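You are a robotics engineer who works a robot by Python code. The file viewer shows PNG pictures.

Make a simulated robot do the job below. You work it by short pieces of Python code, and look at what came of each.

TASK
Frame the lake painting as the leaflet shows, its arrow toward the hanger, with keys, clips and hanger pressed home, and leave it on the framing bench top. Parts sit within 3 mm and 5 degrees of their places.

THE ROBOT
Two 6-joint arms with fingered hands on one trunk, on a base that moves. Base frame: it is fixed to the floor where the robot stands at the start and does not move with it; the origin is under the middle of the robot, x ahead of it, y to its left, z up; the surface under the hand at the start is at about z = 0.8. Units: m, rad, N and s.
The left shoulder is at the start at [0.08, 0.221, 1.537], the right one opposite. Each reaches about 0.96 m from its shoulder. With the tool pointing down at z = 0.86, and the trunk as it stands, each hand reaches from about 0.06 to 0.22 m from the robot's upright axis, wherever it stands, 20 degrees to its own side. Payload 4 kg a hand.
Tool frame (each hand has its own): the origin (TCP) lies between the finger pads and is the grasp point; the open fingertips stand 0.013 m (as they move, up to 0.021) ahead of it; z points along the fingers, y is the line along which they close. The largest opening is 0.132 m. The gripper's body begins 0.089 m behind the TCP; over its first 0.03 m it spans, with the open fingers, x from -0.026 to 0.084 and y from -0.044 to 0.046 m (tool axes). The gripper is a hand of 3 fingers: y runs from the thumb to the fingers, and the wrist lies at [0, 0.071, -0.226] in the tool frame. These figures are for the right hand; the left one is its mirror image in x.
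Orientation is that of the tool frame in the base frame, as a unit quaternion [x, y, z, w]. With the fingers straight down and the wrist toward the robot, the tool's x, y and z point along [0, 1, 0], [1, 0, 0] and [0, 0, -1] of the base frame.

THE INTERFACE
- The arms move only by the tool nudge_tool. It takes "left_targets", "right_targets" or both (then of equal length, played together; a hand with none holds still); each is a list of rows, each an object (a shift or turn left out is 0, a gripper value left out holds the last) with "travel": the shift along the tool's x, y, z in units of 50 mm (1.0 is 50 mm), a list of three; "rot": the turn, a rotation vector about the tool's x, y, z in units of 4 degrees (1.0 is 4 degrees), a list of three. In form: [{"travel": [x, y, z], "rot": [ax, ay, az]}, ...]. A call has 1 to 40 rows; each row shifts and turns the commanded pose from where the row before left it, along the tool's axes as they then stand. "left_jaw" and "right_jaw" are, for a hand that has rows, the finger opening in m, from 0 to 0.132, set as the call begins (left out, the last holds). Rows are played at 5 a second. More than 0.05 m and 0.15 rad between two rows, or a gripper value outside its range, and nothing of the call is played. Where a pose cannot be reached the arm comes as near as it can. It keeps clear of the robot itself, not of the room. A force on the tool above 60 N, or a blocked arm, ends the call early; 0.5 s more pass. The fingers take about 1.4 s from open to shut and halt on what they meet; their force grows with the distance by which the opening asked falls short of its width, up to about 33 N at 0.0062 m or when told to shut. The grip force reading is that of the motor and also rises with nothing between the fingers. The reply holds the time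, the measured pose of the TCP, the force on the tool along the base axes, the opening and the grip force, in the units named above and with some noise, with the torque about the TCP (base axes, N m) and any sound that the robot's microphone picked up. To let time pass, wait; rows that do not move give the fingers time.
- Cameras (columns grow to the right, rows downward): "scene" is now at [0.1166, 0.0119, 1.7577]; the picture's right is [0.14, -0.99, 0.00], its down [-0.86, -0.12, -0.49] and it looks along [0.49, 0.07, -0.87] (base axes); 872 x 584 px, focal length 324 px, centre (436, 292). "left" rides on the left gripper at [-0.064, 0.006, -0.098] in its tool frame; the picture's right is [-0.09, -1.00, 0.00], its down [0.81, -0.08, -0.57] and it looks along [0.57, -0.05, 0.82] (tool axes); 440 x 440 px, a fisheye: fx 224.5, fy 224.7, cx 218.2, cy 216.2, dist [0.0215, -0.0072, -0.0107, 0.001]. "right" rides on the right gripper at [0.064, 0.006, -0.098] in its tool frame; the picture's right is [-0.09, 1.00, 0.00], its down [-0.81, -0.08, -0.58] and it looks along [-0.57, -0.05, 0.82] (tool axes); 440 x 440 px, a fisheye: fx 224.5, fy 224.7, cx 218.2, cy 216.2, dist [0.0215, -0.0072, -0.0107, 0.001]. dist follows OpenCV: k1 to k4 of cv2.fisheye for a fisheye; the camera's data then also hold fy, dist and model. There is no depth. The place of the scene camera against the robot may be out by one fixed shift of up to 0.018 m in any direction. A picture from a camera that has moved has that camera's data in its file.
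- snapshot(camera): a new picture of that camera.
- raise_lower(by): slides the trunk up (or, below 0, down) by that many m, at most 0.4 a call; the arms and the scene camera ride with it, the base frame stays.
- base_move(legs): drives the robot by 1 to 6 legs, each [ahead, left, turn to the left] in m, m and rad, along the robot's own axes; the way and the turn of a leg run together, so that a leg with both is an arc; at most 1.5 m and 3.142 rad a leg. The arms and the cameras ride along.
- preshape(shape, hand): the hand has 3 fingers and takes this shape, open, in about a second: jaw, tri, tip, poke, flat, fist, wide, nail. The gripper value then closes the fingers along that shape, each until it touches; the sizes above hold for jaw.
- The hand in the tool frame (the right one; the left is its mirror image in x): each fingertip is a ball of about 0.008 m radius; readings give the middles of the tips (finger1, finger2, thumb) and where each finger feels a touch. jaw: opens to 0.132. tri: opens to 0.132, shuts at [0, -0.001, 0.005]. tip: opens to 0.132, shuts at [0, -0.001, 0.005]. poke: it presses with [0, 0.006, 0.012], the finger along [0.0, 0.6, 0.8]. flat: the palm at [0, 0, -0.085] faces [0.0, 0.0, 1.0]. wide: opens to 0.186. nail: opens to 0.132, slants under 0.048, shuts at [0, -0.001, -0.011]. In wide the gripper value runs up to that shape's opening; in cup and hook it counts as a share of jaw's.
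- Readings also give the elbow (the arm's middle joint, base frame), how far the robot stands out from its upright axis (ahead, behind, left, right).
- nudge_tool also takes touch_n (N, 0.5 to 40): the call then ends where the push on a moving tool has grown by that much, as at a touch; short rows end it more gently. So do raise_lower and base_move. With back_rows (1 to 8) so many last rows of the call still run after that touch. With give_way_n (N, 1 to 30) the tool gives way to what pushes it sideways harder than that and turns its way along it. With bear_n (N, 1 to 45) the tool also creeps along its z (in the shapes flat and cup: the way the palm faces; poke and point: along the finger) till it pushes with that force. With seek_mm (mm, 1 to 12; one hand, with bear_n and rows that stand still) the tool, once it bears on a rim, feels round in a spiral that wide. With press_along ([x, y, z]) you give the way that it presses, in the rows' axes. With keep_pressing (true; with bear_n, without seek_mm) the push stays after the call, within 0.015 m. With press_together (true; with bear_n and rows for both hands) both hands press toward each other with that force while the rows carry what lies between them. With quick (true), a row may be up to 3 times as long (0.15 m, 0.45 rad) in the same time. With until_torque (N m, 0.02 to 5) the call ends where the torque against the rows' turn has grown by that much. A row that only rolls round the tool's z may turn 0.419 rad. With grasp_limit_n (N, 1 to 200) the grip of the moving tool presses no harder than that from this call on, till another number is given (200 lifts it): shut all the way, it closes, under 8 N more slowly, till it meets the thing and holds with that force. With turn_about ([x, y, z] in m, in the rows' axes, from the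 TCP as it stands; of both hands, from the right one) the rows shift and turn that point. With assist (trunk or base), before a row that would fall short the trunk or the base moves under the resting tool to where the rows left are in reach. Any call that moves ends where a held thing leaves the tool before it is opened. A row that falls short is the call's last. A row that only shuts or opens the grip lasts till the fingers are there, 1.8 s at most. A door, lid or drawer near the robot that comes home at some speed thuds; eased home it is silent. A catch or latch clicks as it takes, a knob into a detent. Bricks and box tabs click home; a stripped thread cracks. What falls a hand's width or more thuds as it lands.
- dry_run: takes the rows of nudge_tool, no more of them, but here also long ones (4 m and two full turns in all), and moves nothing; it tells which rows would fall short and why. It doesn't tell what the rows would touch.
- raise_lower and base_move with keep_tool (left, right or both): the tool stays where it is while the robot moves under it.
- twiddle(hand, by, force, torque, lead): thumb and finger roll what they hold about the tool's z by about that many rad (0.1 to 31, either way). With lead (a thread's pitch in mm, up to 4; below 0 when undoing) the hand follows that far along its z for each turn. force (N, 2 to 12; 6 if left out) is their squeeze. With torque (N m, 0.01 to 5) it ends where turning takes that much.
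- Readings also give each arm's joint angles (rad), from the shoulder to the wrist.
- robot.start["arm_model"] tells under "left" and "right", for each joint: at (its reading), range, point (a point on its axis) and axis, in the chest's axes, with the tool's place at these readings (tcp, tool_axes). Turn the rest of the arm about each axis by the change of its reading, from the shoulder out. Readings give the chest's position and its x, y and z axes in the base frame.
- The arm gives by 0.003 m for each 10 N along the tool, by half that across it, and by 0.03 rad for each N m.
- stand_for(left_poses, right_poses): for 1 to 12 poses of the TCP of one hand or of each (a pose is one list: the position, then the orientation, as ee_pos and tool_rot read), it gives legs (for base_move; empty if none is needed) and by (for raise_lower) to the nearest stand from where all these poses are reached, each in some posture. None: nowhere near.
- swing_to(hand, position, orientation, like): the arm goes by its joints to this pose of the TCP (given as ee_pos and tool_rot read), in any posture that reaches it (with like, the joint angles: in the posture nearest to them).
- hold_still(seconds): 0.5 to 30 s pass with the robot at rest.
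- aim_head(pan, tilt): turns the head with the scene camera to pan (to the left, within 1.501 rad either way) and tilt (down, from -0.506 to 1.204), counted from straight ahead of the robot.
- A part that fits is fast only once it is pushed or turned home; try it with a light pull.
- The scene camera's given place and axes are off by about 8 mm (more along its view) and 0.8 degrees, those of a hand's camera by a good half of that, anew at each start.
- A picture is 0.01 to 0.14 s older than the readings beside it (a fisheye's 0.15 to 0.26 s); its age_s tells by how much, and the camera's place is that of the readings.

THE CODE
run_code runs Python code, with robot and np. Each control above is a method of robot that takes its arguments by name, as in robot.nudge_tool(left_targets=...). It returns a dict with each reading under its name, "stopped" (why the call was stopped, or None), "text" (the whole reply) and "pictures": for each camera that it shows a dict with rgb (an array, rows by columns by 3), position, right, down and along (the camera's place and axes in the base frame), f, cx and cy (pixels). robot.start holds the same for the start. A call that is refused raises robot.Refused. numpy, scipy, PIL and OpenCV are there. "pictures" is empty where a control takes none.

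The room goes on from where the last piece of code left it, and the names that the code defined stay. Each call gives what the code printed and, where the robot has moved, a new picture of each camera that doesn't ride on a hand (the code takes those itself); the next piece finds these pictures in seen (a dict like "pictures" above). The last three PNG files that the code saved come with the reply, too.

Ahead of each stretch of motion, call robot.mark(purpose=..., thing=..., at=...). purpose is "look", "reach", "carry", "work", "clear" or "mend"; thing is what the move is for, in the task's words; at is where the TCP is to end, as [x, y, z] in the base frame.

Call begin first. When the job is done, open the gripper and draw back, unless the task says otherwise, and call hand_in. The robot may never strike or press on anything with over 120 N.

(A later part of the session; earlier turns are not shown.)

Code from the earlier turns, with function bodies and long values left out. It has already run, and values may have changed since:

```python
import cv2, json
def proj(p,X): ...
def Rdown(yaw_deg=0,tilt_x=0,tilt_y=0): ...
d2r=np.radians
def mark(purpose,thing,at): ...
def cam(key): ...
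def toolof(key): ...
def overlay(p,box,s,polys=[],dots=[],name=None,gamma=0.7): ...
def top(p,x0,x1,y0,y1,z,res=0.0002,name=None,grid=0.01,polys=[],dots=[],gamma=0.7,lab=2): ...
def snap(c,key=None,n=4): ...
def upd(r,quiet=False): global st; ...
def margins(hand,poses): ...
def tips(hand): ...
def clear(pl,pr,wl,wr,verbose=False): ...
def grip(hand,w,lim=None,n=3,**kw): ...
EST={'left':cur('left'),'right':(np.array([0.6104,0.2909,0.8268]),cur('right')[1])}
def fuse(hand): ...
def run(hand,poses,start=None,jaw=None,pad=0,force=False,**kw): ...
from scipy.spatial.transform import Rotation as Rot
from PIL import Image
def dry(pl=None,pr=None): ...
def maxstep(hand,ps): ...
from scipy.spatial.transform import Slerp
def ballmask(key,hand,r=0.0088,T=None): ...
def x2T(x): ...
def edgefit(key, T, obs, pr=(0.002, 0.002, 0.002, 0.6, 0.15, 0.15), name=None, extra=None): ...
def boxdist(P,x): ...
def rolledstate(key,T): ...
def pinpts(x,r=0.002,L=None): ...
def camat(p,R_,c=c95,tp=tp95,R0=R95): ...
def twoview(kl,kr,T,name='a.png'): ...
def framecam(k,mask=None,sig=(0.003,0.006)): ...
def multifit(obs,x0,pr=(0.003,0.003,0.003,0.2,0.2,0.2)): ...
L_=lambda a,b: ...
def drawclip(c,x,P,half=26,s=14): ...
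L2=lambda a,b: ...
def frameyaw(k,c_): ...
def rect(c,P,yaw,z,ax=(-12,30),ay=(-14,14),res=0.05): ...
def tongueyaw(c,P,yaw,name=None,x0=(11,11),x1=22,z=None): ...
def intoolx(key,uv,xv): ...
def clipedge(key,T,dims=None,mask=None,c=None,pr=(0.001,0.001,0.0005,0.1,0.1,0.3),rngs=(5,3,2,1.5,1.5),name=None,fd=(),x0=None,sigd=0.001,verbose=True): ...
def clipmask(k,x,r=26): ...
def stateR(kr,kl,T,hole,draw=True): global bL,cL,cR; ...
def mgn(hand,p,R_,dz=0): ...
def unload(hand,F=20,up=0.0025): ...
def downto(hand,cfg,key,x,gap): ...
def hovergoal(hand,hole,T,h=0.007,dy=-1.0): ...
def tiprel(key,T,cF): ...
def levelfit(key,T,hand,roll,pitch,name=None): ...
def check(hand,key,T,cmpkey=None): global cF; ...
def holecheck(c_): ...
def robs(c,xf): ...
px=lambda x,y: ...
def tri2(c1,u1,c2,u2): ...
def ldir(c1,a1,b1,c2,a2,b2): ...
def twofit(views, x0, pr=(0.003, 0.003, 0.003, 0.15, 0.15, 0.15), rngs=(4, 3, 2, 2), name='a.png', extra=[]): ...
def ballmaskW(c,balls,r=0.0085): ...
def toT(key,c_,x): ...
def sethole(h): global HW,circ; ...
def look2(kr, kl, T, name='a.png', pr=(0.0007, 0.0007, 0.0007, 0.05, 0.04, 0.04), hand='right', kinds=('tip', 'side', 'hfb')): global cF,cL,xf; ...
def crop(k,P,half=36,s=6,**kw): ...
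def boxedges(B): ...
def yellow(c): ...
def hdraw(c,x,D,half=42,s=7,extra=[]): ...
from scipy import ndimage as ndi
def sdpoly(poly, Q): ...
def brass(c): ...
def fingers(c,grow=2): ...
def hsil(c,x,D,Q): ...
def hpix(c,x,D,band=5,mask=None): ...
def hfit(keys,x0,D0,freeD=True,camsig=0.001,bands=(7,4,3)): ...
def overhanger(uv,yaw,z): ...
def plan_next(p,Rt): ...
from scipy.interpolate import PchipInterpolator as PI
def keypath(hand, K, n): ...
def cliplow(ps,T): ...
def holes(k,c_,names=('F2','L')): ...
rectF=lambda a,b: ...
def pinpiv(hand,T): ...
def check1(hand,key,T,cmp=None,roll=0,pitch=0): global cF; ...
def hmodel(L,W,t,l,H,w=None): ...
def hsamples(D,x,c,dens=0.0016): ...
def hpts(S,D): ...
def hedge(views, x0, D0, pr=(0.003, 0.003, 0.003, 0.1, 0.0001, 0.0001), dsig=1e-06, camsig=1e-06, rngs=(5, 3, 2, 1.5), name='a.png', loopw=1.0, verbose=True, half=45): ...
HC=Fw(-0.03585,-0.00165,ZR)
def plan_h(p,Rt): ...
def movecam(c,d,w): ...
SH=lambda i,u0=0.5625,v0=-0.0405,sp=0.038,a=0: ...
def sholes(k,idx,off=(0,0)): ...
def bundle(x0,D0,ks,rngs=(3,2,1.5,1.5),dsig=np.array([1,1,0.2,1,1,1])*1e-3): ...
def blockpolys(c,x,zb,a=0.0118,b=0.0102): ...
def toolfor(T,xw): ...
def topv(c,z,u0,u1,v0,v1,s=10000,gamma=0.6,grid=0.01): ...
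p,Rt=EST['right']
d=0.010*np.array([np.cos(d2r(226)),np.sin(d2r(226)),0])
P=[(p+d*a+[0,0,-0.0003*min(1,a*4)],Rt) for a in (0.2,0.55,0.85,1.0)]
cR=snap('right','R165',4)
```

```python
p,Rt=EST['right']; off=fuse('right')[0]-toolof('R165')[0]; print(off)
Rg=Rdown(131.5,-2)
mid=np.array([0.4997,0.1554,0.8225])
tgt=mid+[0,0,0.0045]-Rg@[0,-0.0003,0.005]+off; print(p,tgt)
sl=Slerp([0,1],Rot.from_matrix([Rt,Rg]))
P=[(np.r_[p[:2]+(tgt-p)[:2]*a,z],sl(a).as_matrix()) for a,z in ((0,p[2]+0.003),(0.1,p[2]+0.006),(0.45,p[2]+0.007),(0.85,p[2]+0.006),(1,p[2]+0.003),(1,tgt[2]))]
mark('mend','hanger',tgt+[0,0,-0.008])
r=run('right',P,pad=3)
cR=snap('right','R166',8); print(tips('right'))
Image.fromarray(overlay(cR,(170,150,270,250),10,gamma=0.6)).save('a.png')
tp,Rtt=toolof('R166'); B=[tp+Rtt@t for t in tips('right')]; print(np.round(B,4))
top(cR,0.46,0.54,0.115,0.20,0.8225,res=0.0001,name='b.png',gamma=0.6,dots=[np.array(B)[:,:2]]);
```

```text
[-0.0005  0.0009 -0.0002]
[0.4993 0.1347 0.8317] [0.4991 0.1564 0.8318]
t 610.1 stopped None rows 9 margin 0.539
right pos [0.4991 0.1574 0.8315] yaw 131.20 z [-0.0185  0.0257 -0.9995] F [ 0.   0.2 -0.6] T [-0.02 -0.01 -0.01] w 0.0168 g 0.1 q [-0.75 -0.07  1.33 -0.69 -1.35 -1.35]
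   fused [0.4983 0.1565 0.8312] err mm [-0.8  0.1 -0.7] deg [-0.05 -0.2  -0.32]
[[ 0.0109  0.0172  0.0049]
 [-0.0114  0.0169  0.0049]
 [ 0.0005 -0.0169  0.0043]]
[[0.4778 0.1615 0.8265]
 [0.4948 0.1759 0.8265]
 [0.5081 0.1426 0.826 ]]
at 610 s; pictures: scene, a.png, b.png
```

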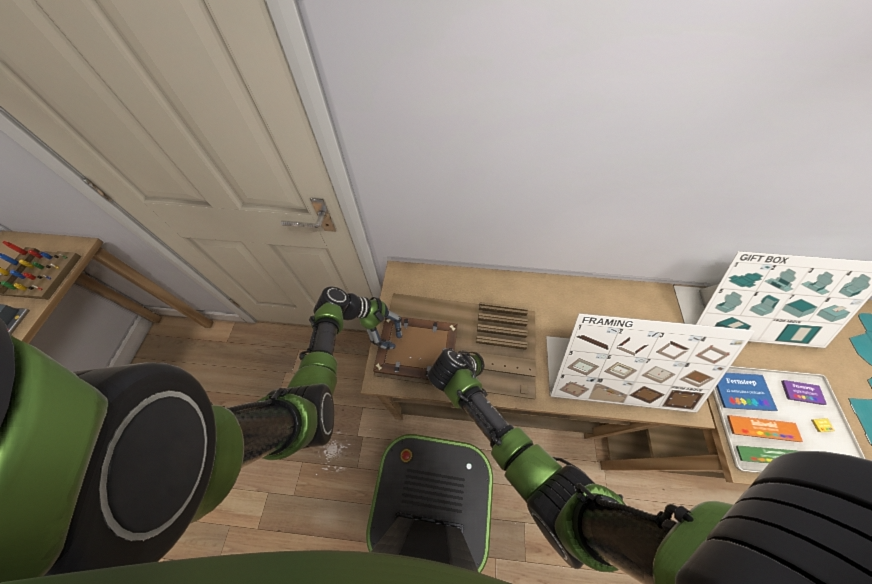

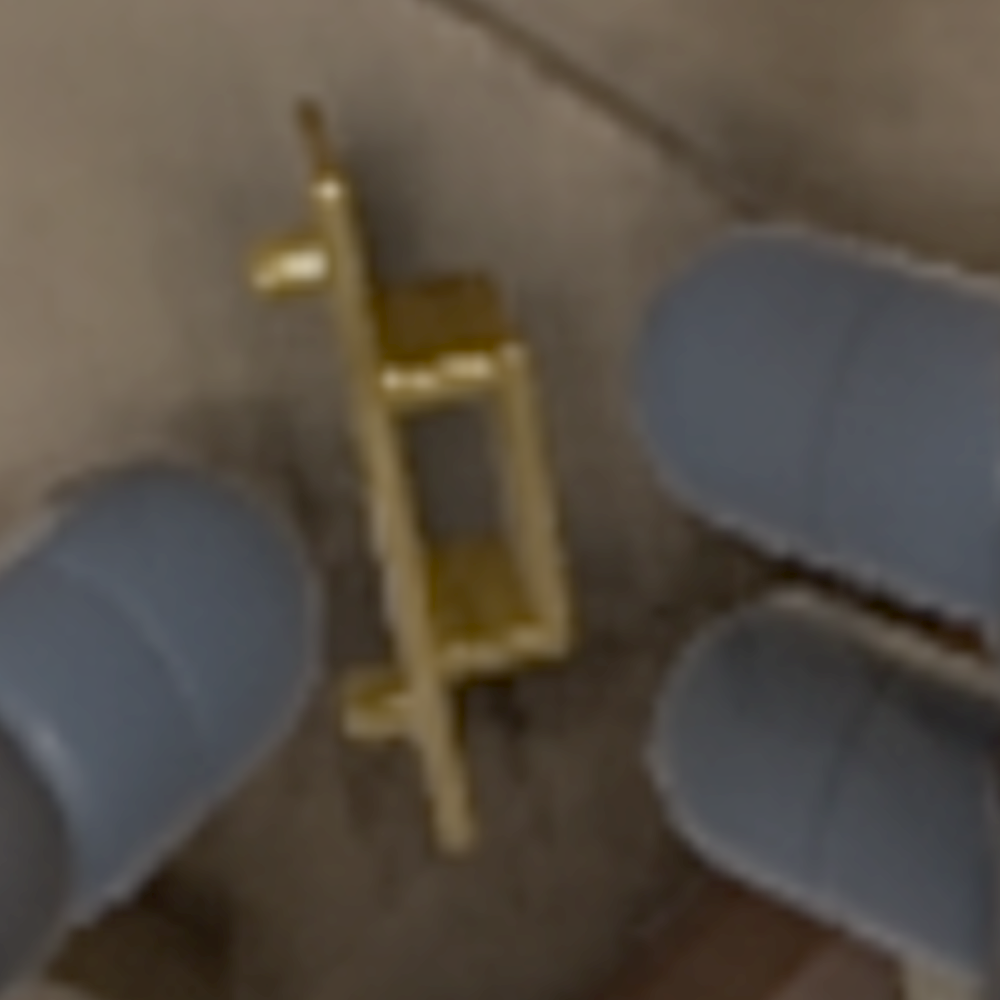

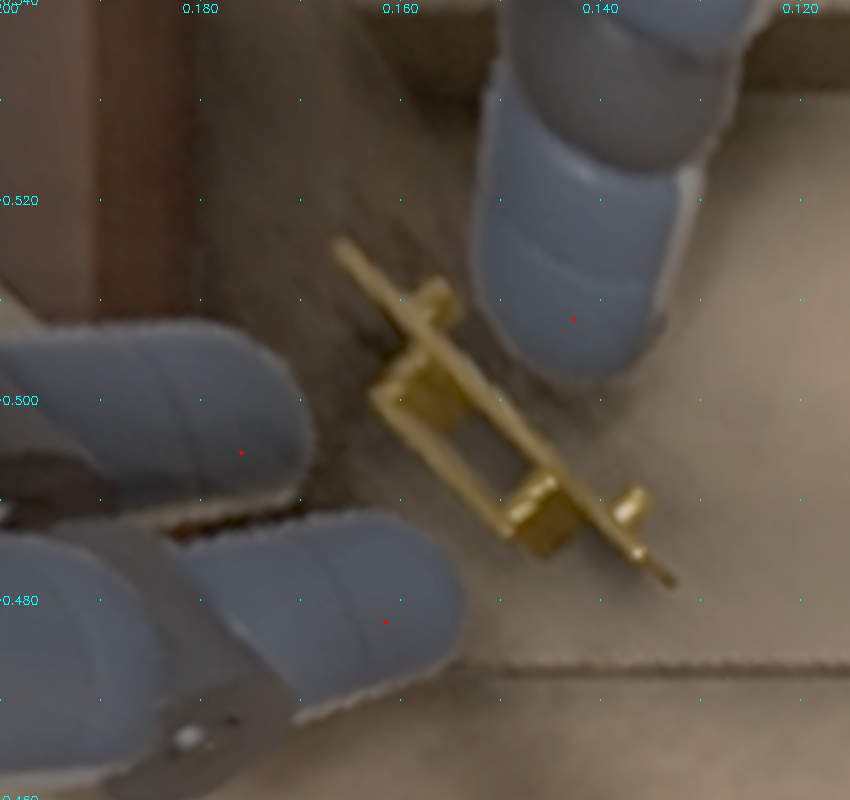

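```python
# solid model: D = L,W,t,l,w,H,tw,tl,ps,pd,pl
SD=np.array([44,14,2,20,12,9.5,2,2,30,3.4,4.0])*1e-3
def sboxes(D):
    L,W,t,l,w,H,tw,tl,ps,pd,pl=D
    return [((-W/2,-L/2,0),(W/2,L/2,t)),((-w/2,-l/2,H-tl),(w/2,l/2,H)),((-w/2,-l/2,t),(w/2,-l/2+tw,H-tl)),((-w/2,l/2-tw,t),(w/2,l/2,H-tl))]
def srays(c,box,ss=4):
    x0,y0,x1,y1=box; xs=x0+(np.arange((x1-x0)*ss)+0.5)/ss-0.5; ys=y0+(np.arange((y1-y0)*ss)+0.5)/ss-0.5; X,Y=np.meshgrid(xs,ys)
    K_=np.array([[c['f'],0,c['cx']],[0,c.get('fy',c['f']),c['cy']],[0,0,1.]])
    xn,yn=(X-c['cx'])/c['f'],(Y-c['cy'])/c.get('fy',c['f']); rd=np.hypot(xn,yn); th=rd.copy(); k=c['dist']
    for i in range(8): th=rd/(1+k[0]*th**2+k[1]*th**4+k[2]*th**6+k[3]*th**8)
    s=np.sin(th)/np.maximum(rd,1e-9); d=(xn*s)[...,None]*c['right']+(yn*s)[...,None]*c['down']+np.cos(th)[...,None]*c['along']
    return d
def srender(o,d,D):
    # o,d in hanger frame -> label image: 0 none, 1..12 box faces (plate/loop x 3 axes x 2), 13 pin
    best=np.full(d.shape[:2],np.inf,np.float32); lab=np.zeros(d.shape[:2],np.int8); inv=1/np.where(np.abs(d)<1e-9,1e-9,d)
    for bi,(lo,hi) in enumerate(sboxes(D)):
        t0=(np.array(lo)-o).astype(np.float32)*inv; t1=(np.array(hi)-o).astype(np.float32)*inv; tn=np.minimum(t0,t1); a=tn.max(-1); b=np.maximum(t0,t1).min(-1); hit=(a<b)&(a<best)
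        best[hit]=a[hit]; lab[hit]=1+tn.argmax(-1)[hit]+3*bi
    for s in(-1,1):
        oo=o-[0,s*D[8]/2,0]; A=d[...,0]**2+d[...,1]**2; B=oo[0]*d[...,0]+oo[1]*d[...,1]; C=oo[0]**2+oo[1]**2-(D[9]/2)**2; disc=B*B-A*C; sq=np.sqrt(np.maximum(disc,0))
        z0=(-D[10]-o[2])*inv[...,2]; z1=(0-o[2])*inv[...,2]; a=np.maximum((-B-sq)/A,np.minimum(z0,z1)); b=np.minimum((-B+sq)/A,np.maximum(z0,z1)); hit=(disc>0)&(a<b)&(a<best); best[hit]=a[hit]; lab[hit]=13+(s>0)
    return lab
def scorners(D): return np.array([[x,y,z] for x in(-D[1]/2,D[1]/2) for y in(-D[0]/2,D[0]/2) for z in(-D[10],D[5])])
def sfit(views,p0,R0,D0,psig=(0.003,)*3,rsig=(0.1,)*3,dsig=0,camsig=0,iters=7,name='a.png',blur=0.8,verbose=True,ss=4):
    # views: (camera, mask); pose update: shift in W, turn about W axes through the origin
    n=len(views); sig=np.r_[psig,rsig,np.ones(11)*dsig,np.ones(3*n)*camsig]; free=np.where(sig>1e-7)[0]; z=np.zeros(len(sig)); V=[]
    for c,m in views:
        uv=proj(c,p0+scorners(D0)@R0.T); lo=np.maximum(np.floor(uv.min(0)-7).astype(int),0); hi=np.minimum(np.ceil(uv.max(0)+8).astype(int),440); box=(lo[0],lo[1],hi[0],hi[1])
        V.append((c,box,srays(c,box,ss).astype(np.float32),c['rgb'][lo[1]:hi[1],lo[0]:hi[0]].astype(np.float32),m[lo[1]:hi[1],lo[0]:hi[0]]))
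    def un(z): return p0+z[:3],Rot.from_rotvec(z[3:6]).as_matrix()@R0,D0+z[6:17]
    def cov(z,i,bl):
        p,R_,D=un(z); c,box,d,im,m=V[i]; lab=srender(R_.T@(c['position']+z[17+3*i:20+3*i]-p),d@R_.astype(np.float32),D); h,w=im.shape[:2]
        return np.stack([cv2.resize(cv2.GaussianBlur((lab==k).astype(np.float32),(0,0),bl*ss),(w,h),interpolation=cv2.INTER_AREA) if (lab==k).any() else np.zeros((h,w),np.float32) for k in range(1,15)],-1)
    step=np.r_[[0.00015]*3,[0.012]*3,[0.0002]*11,[0.00015]*(3*n)]
    for it in range(iters):
        ex=max(0,1.5-0.5*it); bl=np.hypot(blur,ex); S=[]
        for i,(c,box,d,im,m) in enumerate(V):
            C=cov(z,i,bl); a=C.sum(-1); imb=cv2.GaussianBlur(im,(0,0),ex) if ex>0 else im
            out=((ndi.distance_transform_edt(cov(z,i,0.3).sum(-1)<0.3)>2.0+1.5*ex)&~m).astype(np.float32); g=lambda x,s:cv2.GaussianBlur(x,(0,0),s)
            bg=(g(im*out[...,None],1.5)+0.02*g(im*out[...,None],4)+1e-4*g(im*out[...,None],10))/(g(out,1.5)+0.02*g(out,4)+1e-4*g(out,10)+1e-12)[...,None]
            use=(~m)&(ndi.distance_transform_edt(a<0.3)<3.5+ex); A=C[use]; y=(imb-(1-a)[...,None]*bg)[use]; mean=(imb[use]*a[use][:,None]**3).sum(0)/(a[use]**3).sum()
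            col=np.linalg.solve(A.T@A+0.3*np.eye(14),A.T@y+0.3*mean[None]); S.append((bg,use,col,imb))
        Mx=np.array([[0.3,0.59,0.11],[0.6,0.6,-1.2]]).T
        def pred(z,i): bg,use,col,imb=S[i]; C=cov(z,i,bl); return C@col+(1-C.sum(-1))[...,None]*bg
        def res(z,i): return (((pred(z,i)-S[i][3])[S[i][1]])@Mx).ravel()/14
        r0=np.concatenate([res(z,i) for i in range(n)]); J=[]
        for k in free:
            e=np.zeros(len(z)); e[k]=step[k]; J.append(np.concatenate([(res(z+e,i)-res(z-e,i))/(2*step[k]) if (k<17 or (k-17)//3==i) else np.zeros(2*S[i][1].sum()) for i in range(n)]))
        J=np.array(J).T; w=0.25/(1+(r0/1.5)**2); Hh=J.T@(J*w[:,None])+np.diag(1/sig[free]**2); z[free]-=np.linalg.solve(Hh,J.T@(w*r0)+z[free]/sig[free]**2)*(1.3 if it<iters-2 else 1)
    p,R_,D=un(z); sd=np.zeros(len(z)); sd[free]=np.sqrt(np.diag(np.linalg.inv(Hh)))
    if verbose: print('pos',p.round(4),'sd',(sd[:3]*1e3).round(2),np.degrees(sd[3:6]).round(1),'rms %.2f'%np.sqrt((r0**2).mean()),'long az %.1f el %.1f'%(np.degrees(np.arctan2(R_[1,1],R_[0,1])),np.degrees(np.arcsin(R_[2,1]))),'loop el %.1f'%np.degrees(np.arcsin(R_[2,2])),((D*1e3).round(2),(sd[6:17]*1e3).round(2)) if np.max(dsig)>0 else '',(z[17:]*1e3).round(1) if np.max(camsig)>0 else '')
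    if name:
        I=[]
        for i,(c,box,d,im,m) in enumerate(V):
            t=np.hstack([im,np.where(m[...,None],im*0.6,pred(z,i))]); t=(255*np.clip(t/255,0,1)**0.65).astype(np.uint8); s=min(900/t.shape[0],(1900/n)/t.shape[1]); t=cv2.resize(t,None,fx=s,fy=s,interpolation=cv2.INTER_CUBIC); I.append(np.pad(t,((0,901-t.shape[0]),(0,0),(0,0))))
        Image.fromarray(np.hstack(I)).save(name)
    return p,R_,D
def Rside(az,tilt=0):  # long axis along az, loop toward az+90, width up; tilt>0: leaning to the pins
    a=np.array([np.cos(d2r(az)),np.sin(d2r(az)),0]); n_=np.array([-a[1],a[0],0]); R_=np.array([np.cross(a,n_),a,n_]).T
    return Rot.from_rotvec(a*d2r(tilt)).as_matrix()@R_
print(Rside(44,10))
m=fingers(cR,1)&ballmask('R166','right',r=0.011)
p0=np.array([0.5010,0.1505,0.816])
pS,RS,DS=sfit([(cR,m)],p0,Rside(44,0),SD,psig=(0.003,0.003,1e-9),rsig=(0.03,0.03,0.1),dsig=0.001,iters=9)
```

```text
[[ 0.1206  0.7193 -0.6841]
 [-0.1249  0.6947  0.7084]
 [ 0.9848 -0.      0.1736]]
pos [0.5011 0.1502 0.816 ] sd [0.1  0.09 0.  ] [0.9 0.9 0.2] rms 0.39 long az 44.5 el 1.4 loop el -3.1 (array([43.57, 13.  ,  1.89, 19.72, 10.67,  9.74,  1.95,  1.97, 29.67,  2.64,  4.03]), array([0.62, 0.71, 0.1 , 0.3 , 0.53, 0.13, 0.14, 0.18, 0.35, 0.21, 0.21]))
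at 610 s; pictures: a.png
```

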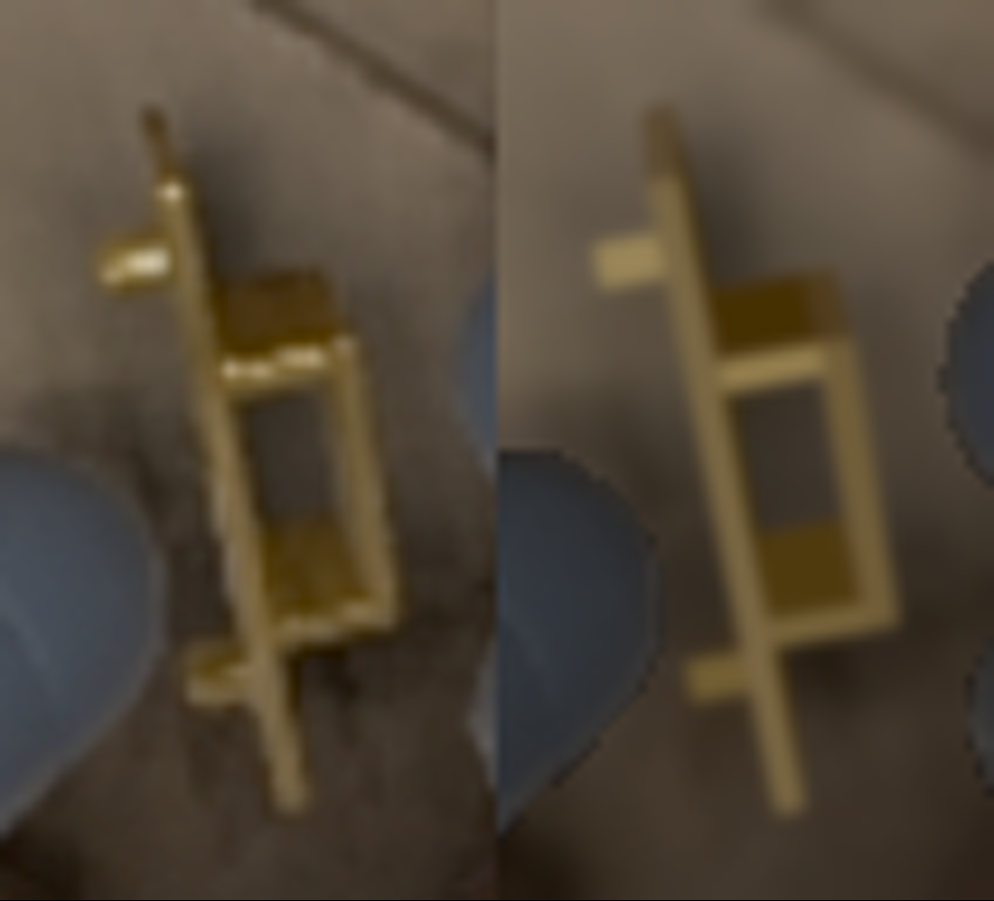

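```python
SD=np.array([44,13.6,2,20,11.5,9.9,2,2,30,2.9,4.0])*1e-3
pS,RS,_=sfit([(cR,m)],pS,Rside(44.5,-4),SD,psig=(0.003,)*3,rsig=(0.02,0.02,0.1),iters=7,blur=0.65)
def sT(key,p,R_):
    tp,Rt=toolof(key); return Rt.T@(p-tp),Rt.T@R_
def sW(key,T):
    tp,Rt=toolof(key); return tp+Rt@T[0],Rt@T[1]
T=sT('R166',pS,RS); print(T[0]*1e3); print(T[1].round(3))
tp,Rtt=toolof('R166')
im=overlay(cR,(170,150,270,250),9,polys=[[proj(cR,tp+Rtt@t)+cR['f']*0.008/np.linalg.norm(tp+Rtt@t-cR['position'])*np.array([np.cos(a),np.sin(a)]) for a in np.linspace(0,6.28,30)] for t in tips('right')],name='b.png')
```

```text
pos [0.5019 0.1505 0.8144] sd [0.26 0.2  0.53] [0.5 0.4 0.2] rms 0.40 long az 44.6 el 1.5 loop el -4.2  
[ 0.0267 -7.2793 16.1722]
[[ 0.029 -0.998  0.057]
 [ 0.104  0.06   0.993]
 [-0.994 -0.023  0.106]]
at 610 s; pictures: a.png, b.png
```

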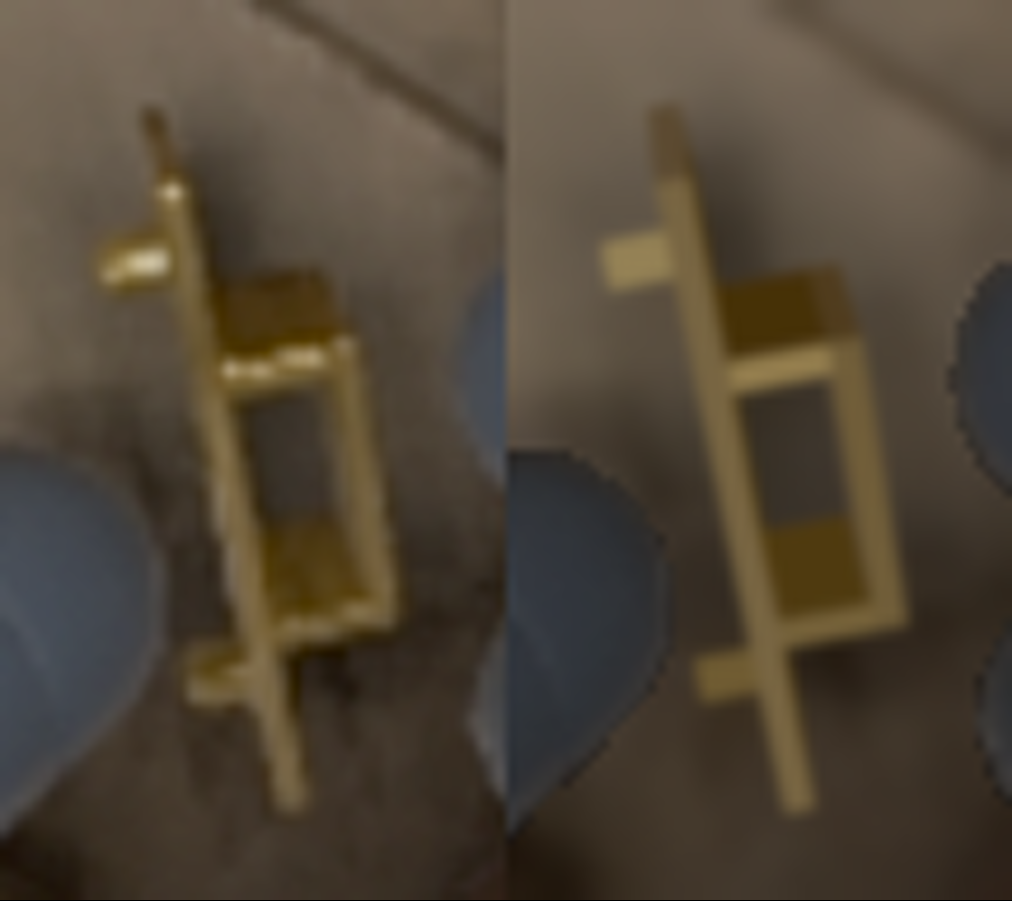

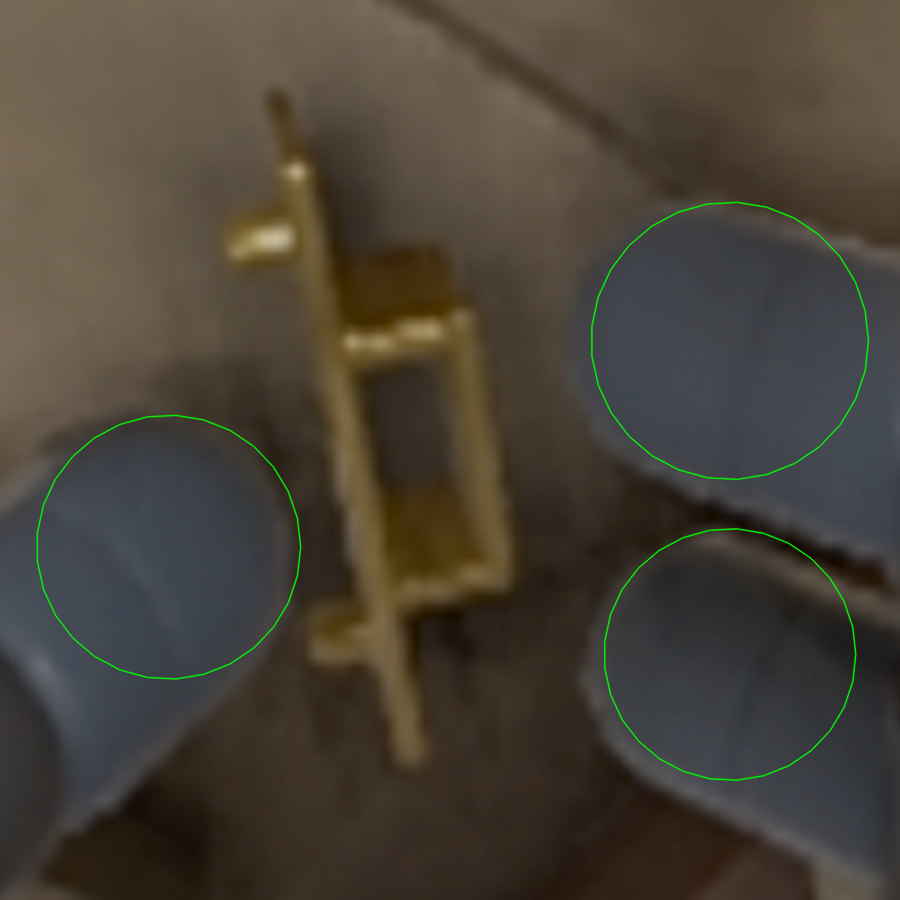

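```python
p,Rt=EST['right']; p=0.5*(p+fuse('right')[0])
Rg=Rdown(134.5,-1.5); tgt=p+Rt@[0,-0.0005,0.0087]; print(p,tgt)
sl=Slerp([0,1],Rot.from_matrix([Rt,Rg]))
P=[(p+(tgt-p)*a,sl(min(1,a*1.5)).as_matrix()) for a in (0.3,0.6,0.85,1)]
mark('mend','hanger',tgt)
r=run('right',P,start=(p,Rt),pad=3,touch_n=2.5)
cR=snap('right','R167',6); print(tips('right'))
m=fingers(cR,1)&ballmask('R167','right',r=0.011)
pS2,RS2,_=sfit([(cR,m)],pS,RS,SD,psig=(0.003,)*3,rsig=(0.02,0.02,0.1),iters=6,blur=0.65)
T=sT('R167',pS2,RS2); print(T[0]*1e3); print(T[1].round(3))
```

```text
[0.4986 0.1564 0.8314] [0.4988 0.1563 0.8227]
t 611.7 stopped None rows 7 margin 0.507
right pos [0.4997 0.1572 0.8225] yaw 134.33 z [-0.0166  0.0239 -0.9996] F [-1.   0.3 -0.2] T [-0.   -0.03 -0.01] w 0.0168 g 0.0 q [-0.76 -0.07  1.3  -0.7  -1.29 -1.37]
   fused [0.499  0.1567 0.8229] err mm [0.2 0.4 0.1] deg [ 0.3  -0.11 -0.16]
[[ 0.0109  0.0172  0.0049]
 [-0.0114  0.0169  0.0049]
 [ 0.0005 -0.0169  0.0043]]
pos [0.5027 0.1508 0.8152] sd [0.22 0.19 0.44] [0.4 0.4 0.2] rms 0.50 long az 44.8 el 2.6 loop el -5.9  
[ 0.5998 -7.0697  7.8023]
[[ 0.041 -0.999  0.003]
 [ 0.131  0.008  0.991]
 [-0.991 -0.041  0.131]]
at 612 s; pictures: scene, a.png
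```

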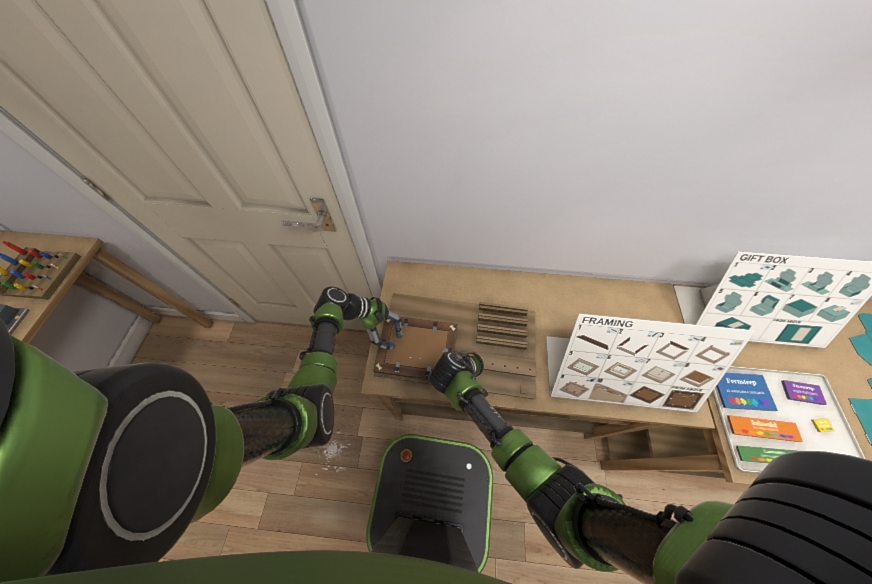

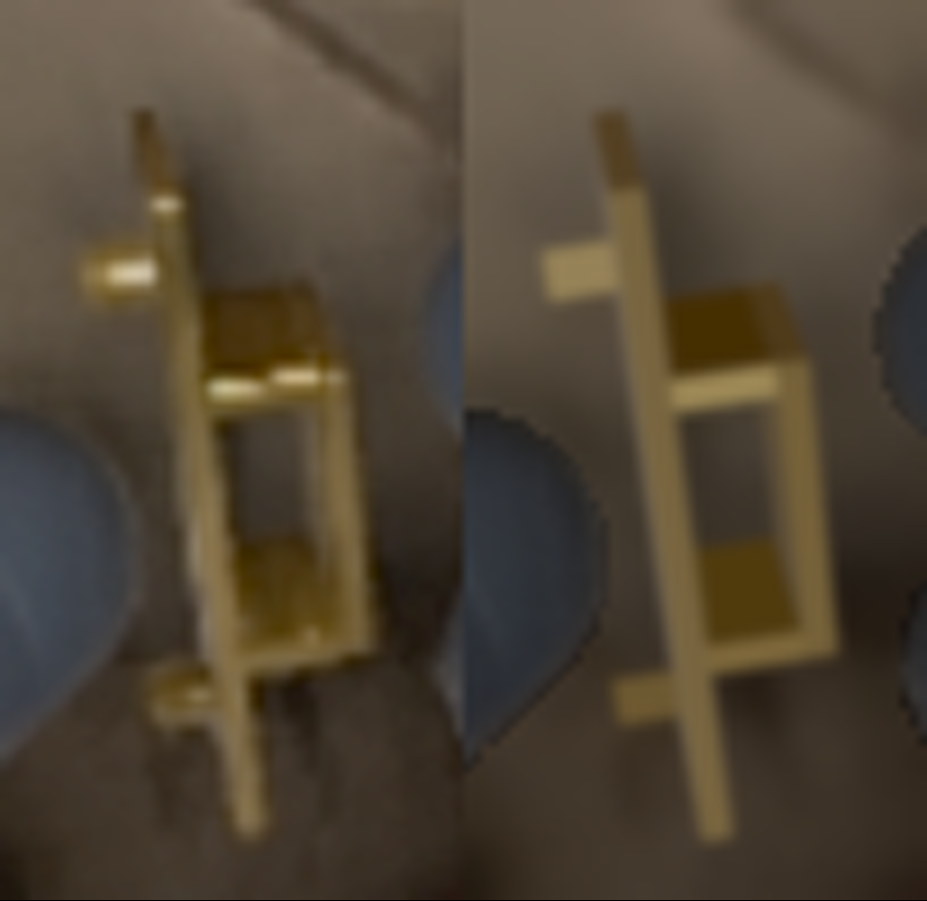

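```python
r=grip('right',0.0,lim=4.5)
cR=snap('right','R168',6)
m=fingers(cR,1)&ballmask('R168','right',r=0.011)
pS3,RS3,_=sfit([(cR,m)],pS2,RS2,SD,psig=(0.003,)*3,rsig=(0.05,0.05,0.1),iters=7,blur=0.65)
T=sT('R168',pS3,RS3); print(T[0]*1e3); print(T[1].round(3))
Image.fromarray(overlay(cR,(170,150,270,250),9,gamma=0.6)).save('b.png')
```

```text
t 613.1 stopped None
  | right_touch: [[0.0116, 0.0058, 0.004], [-0.009, 0.0056, 0.0054], [0.0006, -0.0049, 0.0055]]
right pos [0.4996 0.1571 0.8224] yaw 134.33 z [-0.0166  0.0239 -0.9996] F [-0.8  1.   0.1] T [ 0.01 -0.01 -0.01] w 0.0058 g 4.6 q [-0.76 -0.07  1.3  -0.7  -1.29 -1.37]
   tips [[0.0124, 0.0119, 0.0053], [-0.0119, 0.012, 0.0061], [-0.0003, -0.0109, 0.0035]]
pos [0.5021 0.1524 0.8144] sd [0.3  0.26 0.59] [0.6 0.6 0.2] rms 0.49 long az 45.0 el 2.6 loop el -5.8  
[-0.1237 -5.5886  8.5149]
[[ 0.041 -0.999  0.007]
 [ 0.129  0.012  0.992]
 [-0.991 -0.039  0.129]]
at 613 s; pictures: scene, a.png, b.png
```

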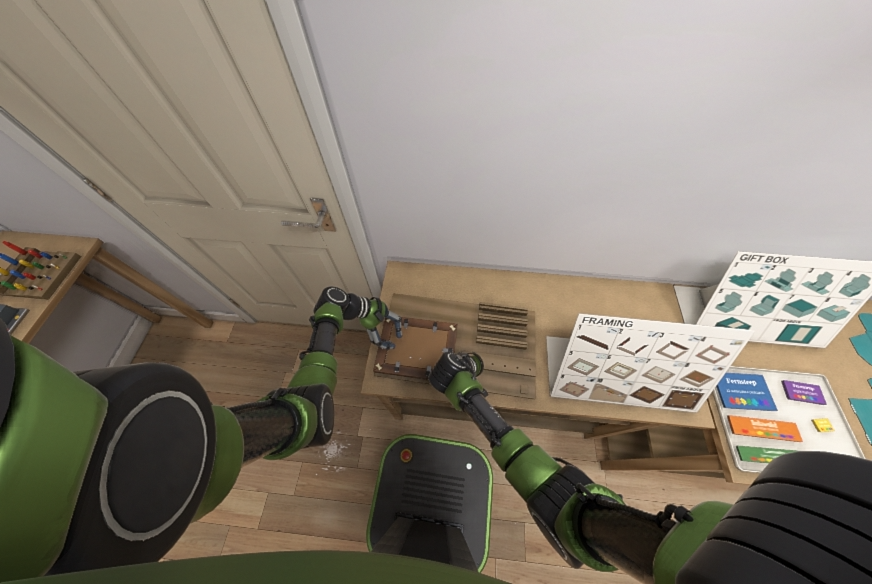

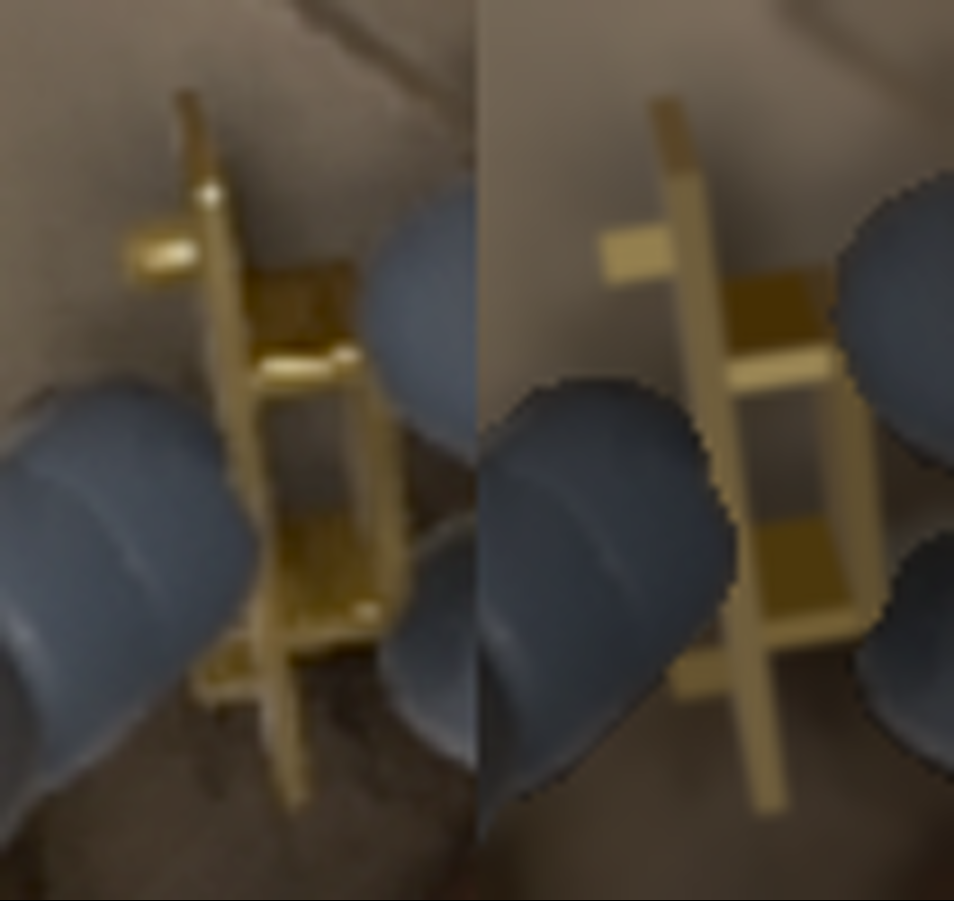

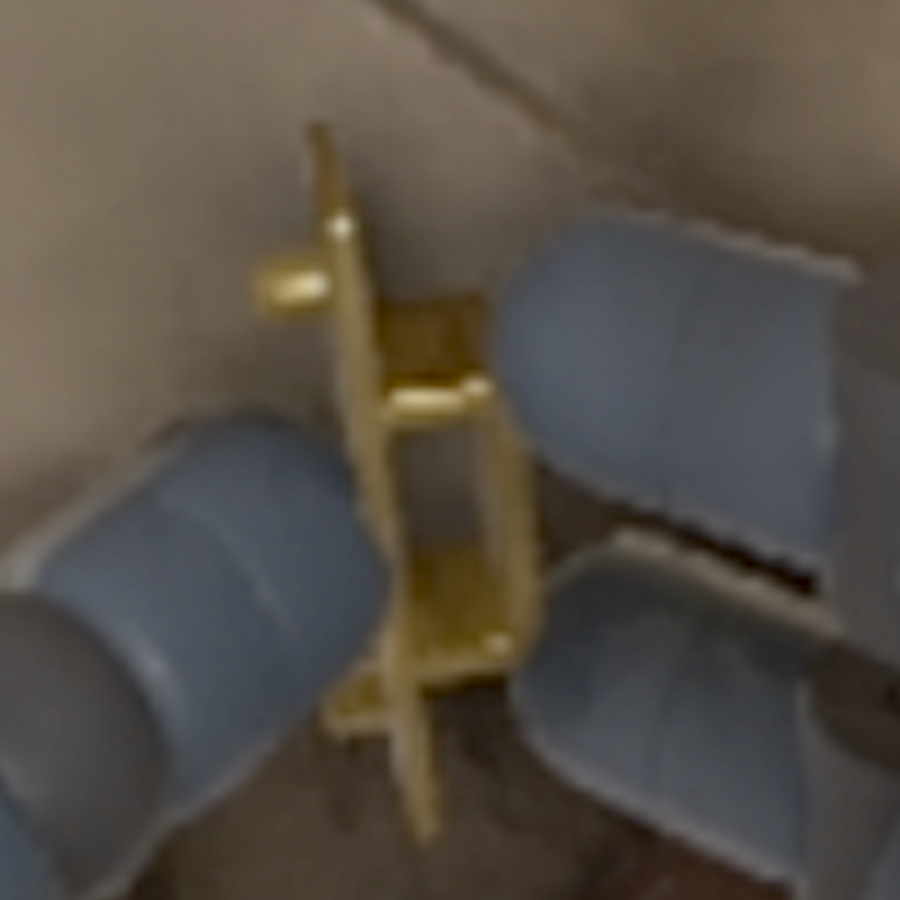

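```python
T0=T
p,Rt=fuse('right'); EST['right']=(p,Rt)
mark('carry','hanger',[0.529,0.312,0.84])
r=run('right',[(p+[0,0,d_],Rt) for d_ in (0.0025,0.006)],pad=3)
import time
for k in ('R169','R170'):
    cR=snap('right',k,6); m=fingers(cR,1)&ballmask(k,'right',r=0.011)
    p_,R_,_=sfit([(cR,m)],*sW(k,T),SD,psig=(0.003,)*3,rsig=(0.05,0.05,0.1),iters=6,blur=0.65)
    T=sT(k,p_,R_); print(T[0]*1e3); print(T[1].round(3))
    if k=='R169': r=upd(robot.hold_still(seconds=2.0))
Image.fromarray(np.hstack([overlay(cam(k),(185,155,255,245),9,gamma=0.6) for k in ('R168','R169','R170')])).save('b.png')
```

```text
t 614.2 stopped None rows 5 margin 0.52
  | right_touch: [[0.0111, 0.0059, 0.0034], [-0.0094, 0.006, 0.0048], [-0.0002, -0.0038, 0.0053]]
right pos [0.4993 0.1564 0.8305] yaw 134.33 z [-0.0166  0.0239 -0.9996] F [-0.2  0.9 -0.2] T [ 0.01 -0.   -0.02] w 0.0058 g 4.7 q [-0.76 -0.08  1.33 -0.7  -1.31 -1.38]
   fused [0.4989 0.1561 0.8293] err mm [-0.  -0.5  0.5] deg [-0.02  0.01 -0.03]
pos [0.5016 0.1514 0.8206] sd [0.26 0.23 0.55] [0.5 0.5 0.2] rms 0.53 long az 44.4 el 1.5 loop el -4.8  
[ 0.7775 -5.5918  7.3246]
[[ 0.021 -1.     0.   ]
 [ 0.111  0.003  0.994]
 [-0.994 -0.021  0.111]]
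t 616.2 stopped None
  | right_touch: [[0.0107, 0.006, 0.0047], [-0.0092, 0.0059, 0.0047], [-0.0004, -0.0033, 0.0048]]
pos [0.5017 0.1514 0.8205] sd [0.25 0.22 0.52] [0.5 0.5 0.2] rms 0.53 long az 44.4 el 1.5 loop el -4.6  
[ 0.7582 -5.588   7.3659]
[[ 0.021 -1.     0.   ]
 [ 0.108  0.003  0.994]
 [-0.994 -0.021  0.108]]
at 616 s; pictures: scene, a.png, b.png
```

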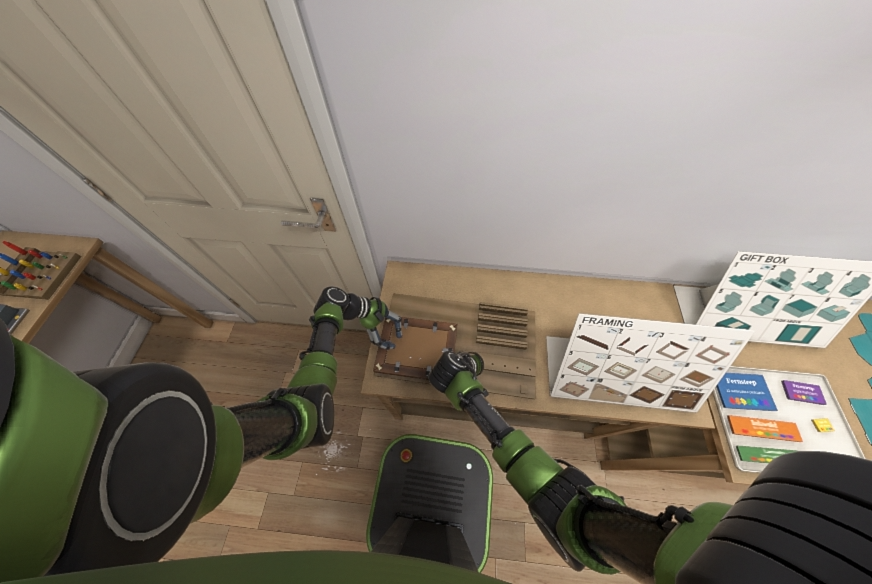

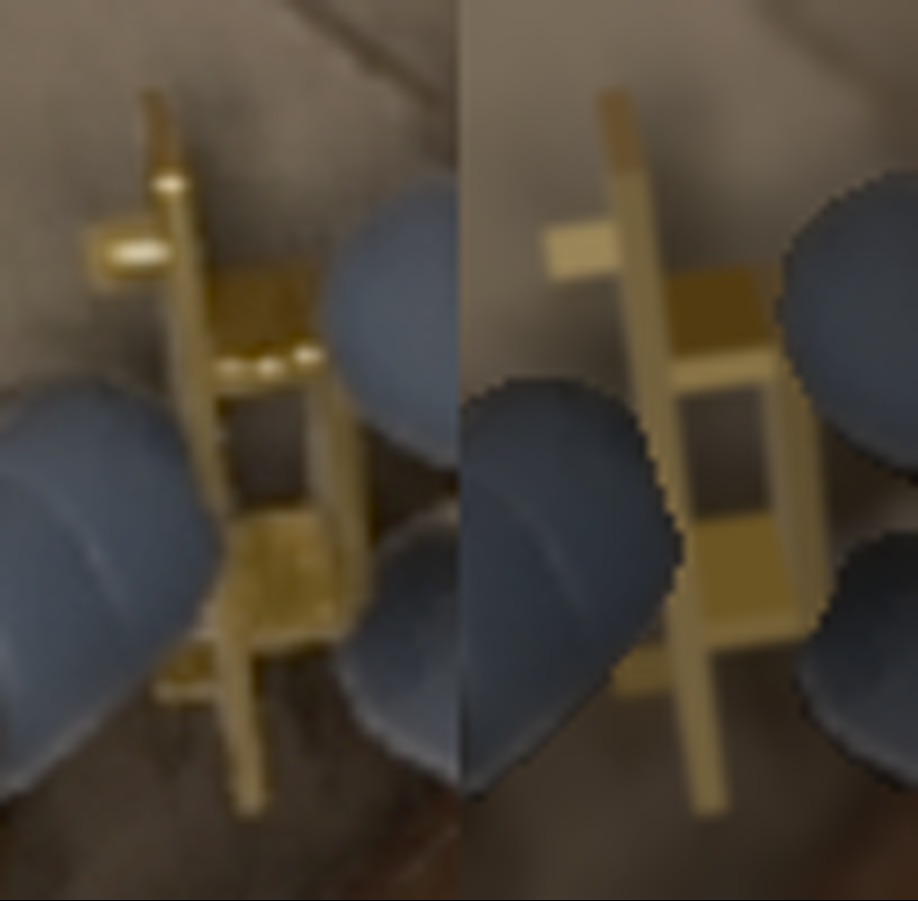

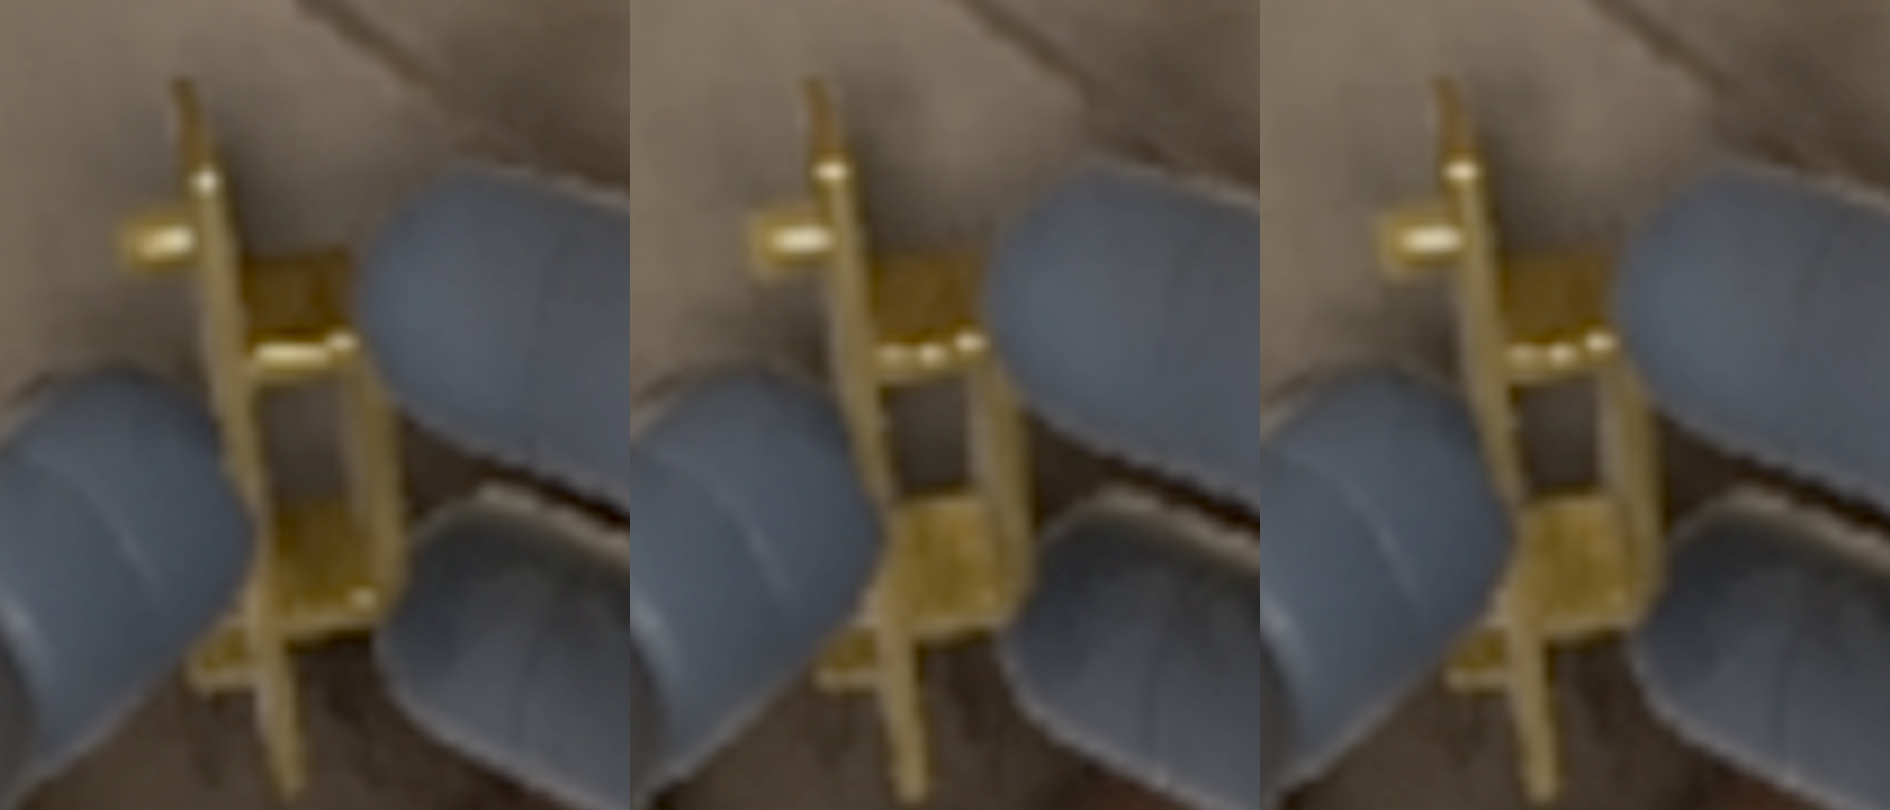

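```python
TS=T
fy_=d2r(1.15); eu=np.array([np.cos(fy_),np.sin(fy_),0]); ev=np.array([-np.sin(fy_),np.cos(fy_),0])
RT=Rdown(181.15,-1.5); oT=HC-0.0085*eu+[0,0,0.0068+0.007]; pT=oT-RT@TS[0]+[0.001,-0.001,0]; print(pT,mgn('right',pT,RT))
p,Rt=EST['right']
K=np.array([[0,p[0],p[1],p[2],134.4],[0.12,p[0]+0.0005,p[1]+0.002,p[2]+0.014,136],[0.3,0.508,0.180,0.857,146],[0.6,0.523,0.25,0.860,167],[0.85,pT[0]-0.0005,0.300,0.854,179],[1,*pT,181.15]])
V=PI(K[:,0],K[:,1:])(np.linspace(0,1,19)[1:]); P=[(v[:3],Rdown(v[3],-1.5)) for v in V]
print(maxstep('right',P),margins('right',P)); o=clear([EST['left']]*len(P),P,0.022,0.01); print(dry(pr=P)); print(V.round(3))
assert o[0]>0.01 and maxstep('right',P)[0]<0.15
mark('carry','hanger',pT)
r=run('right',P,pad=3)
cR=snap('right','R171',6); cL=snap('left','L208',6); print(tips('right'))
Image.fromarray(np.hstack([cv2.resize(cR['rgb'],(880,880),interpolation=cv2.INTER_CUBIC),cv2.resize(cL['rgb'],(880,880),interpolation=cv2.INTER_CUBIC)])).save('a.png')
Image.fromarray(np.hstack([overlay(cR,(165,150,265,250),9,gamma=0.6),overlay(cL,(170,170,270,270),9,gamma=0.6)])).save('b.png')
```

```text
[0.5303 0.3116 0.8451] 0.34
(0.073, np.float64(0.015)) (0.341, 0.05)
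clear: arms 0.051 sheetsL 0.219 sheetsR 0.058 leaflet 0.209 lowL 0.837 lowR 0.822
every row is in reach
[[  0.499   0.157   0.836 134.826]
 [  0.499   0.158   0.842 135.818]
 [  0.501   0.161   0.847 137.647]
 [  0.503   0.168   0.853 140.867]
 [  0.507   0.177   0.856 144.582]
 [  0.51    0.186   0.858 148.15 ]
 [  0.513   0.198   0.858 152.09 ]
 [  0.516   0.211   0.859 156.258]
 [  0.519   0.226   0.86  160.402]
 [  0.521   0.24    0.86  164.272]
 [  0.523   0.252   0.86  167.634]
 [  0.525   0.265   0.859 170.86 ]
 [  0.527   0.278   0.858 173.963]
 [  0.529   0.289   0.857 176.643]
 [  0.53    0.298   0.855 178.599]
 [  0.53    0.304   0.852 179.797]
 [  0.53    0.309   0.849 180.72 ]
 [  0.53    0.312   0.845 181.15 ]]
t 620.5 stopped None rows 21 margin 0.341
  | right_touch: [[0.0116, 0.0052, 0.0041], [-0.0091, 0.0046, 0.004], [-0.0001, -0.0038, 0.0054]]
right pos [0.5297 0.3127 0.8456] yaw -178.58 z [-0.0273 -0.0087 -0.9996] F [ 0.1 -0.7  0.8] T [0.02 0.03 0.03] w 0.0067 g 4.9 q [-0.93  0.16  1.1  -0.66 -0.93 -1.92]
   fused [0.5301 0.3121 0.8452] err mm [-0.2  0.5  0. ] deg [-0.48  0.1   0.22]
[[ 0.0124  0.0119  0.0053]
 [-0.0121  0.0105  0.005 ]
 [-0.0003 -0.0109  0.0035]]
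at 621 s; pictures: scene, a.png, b.png
```

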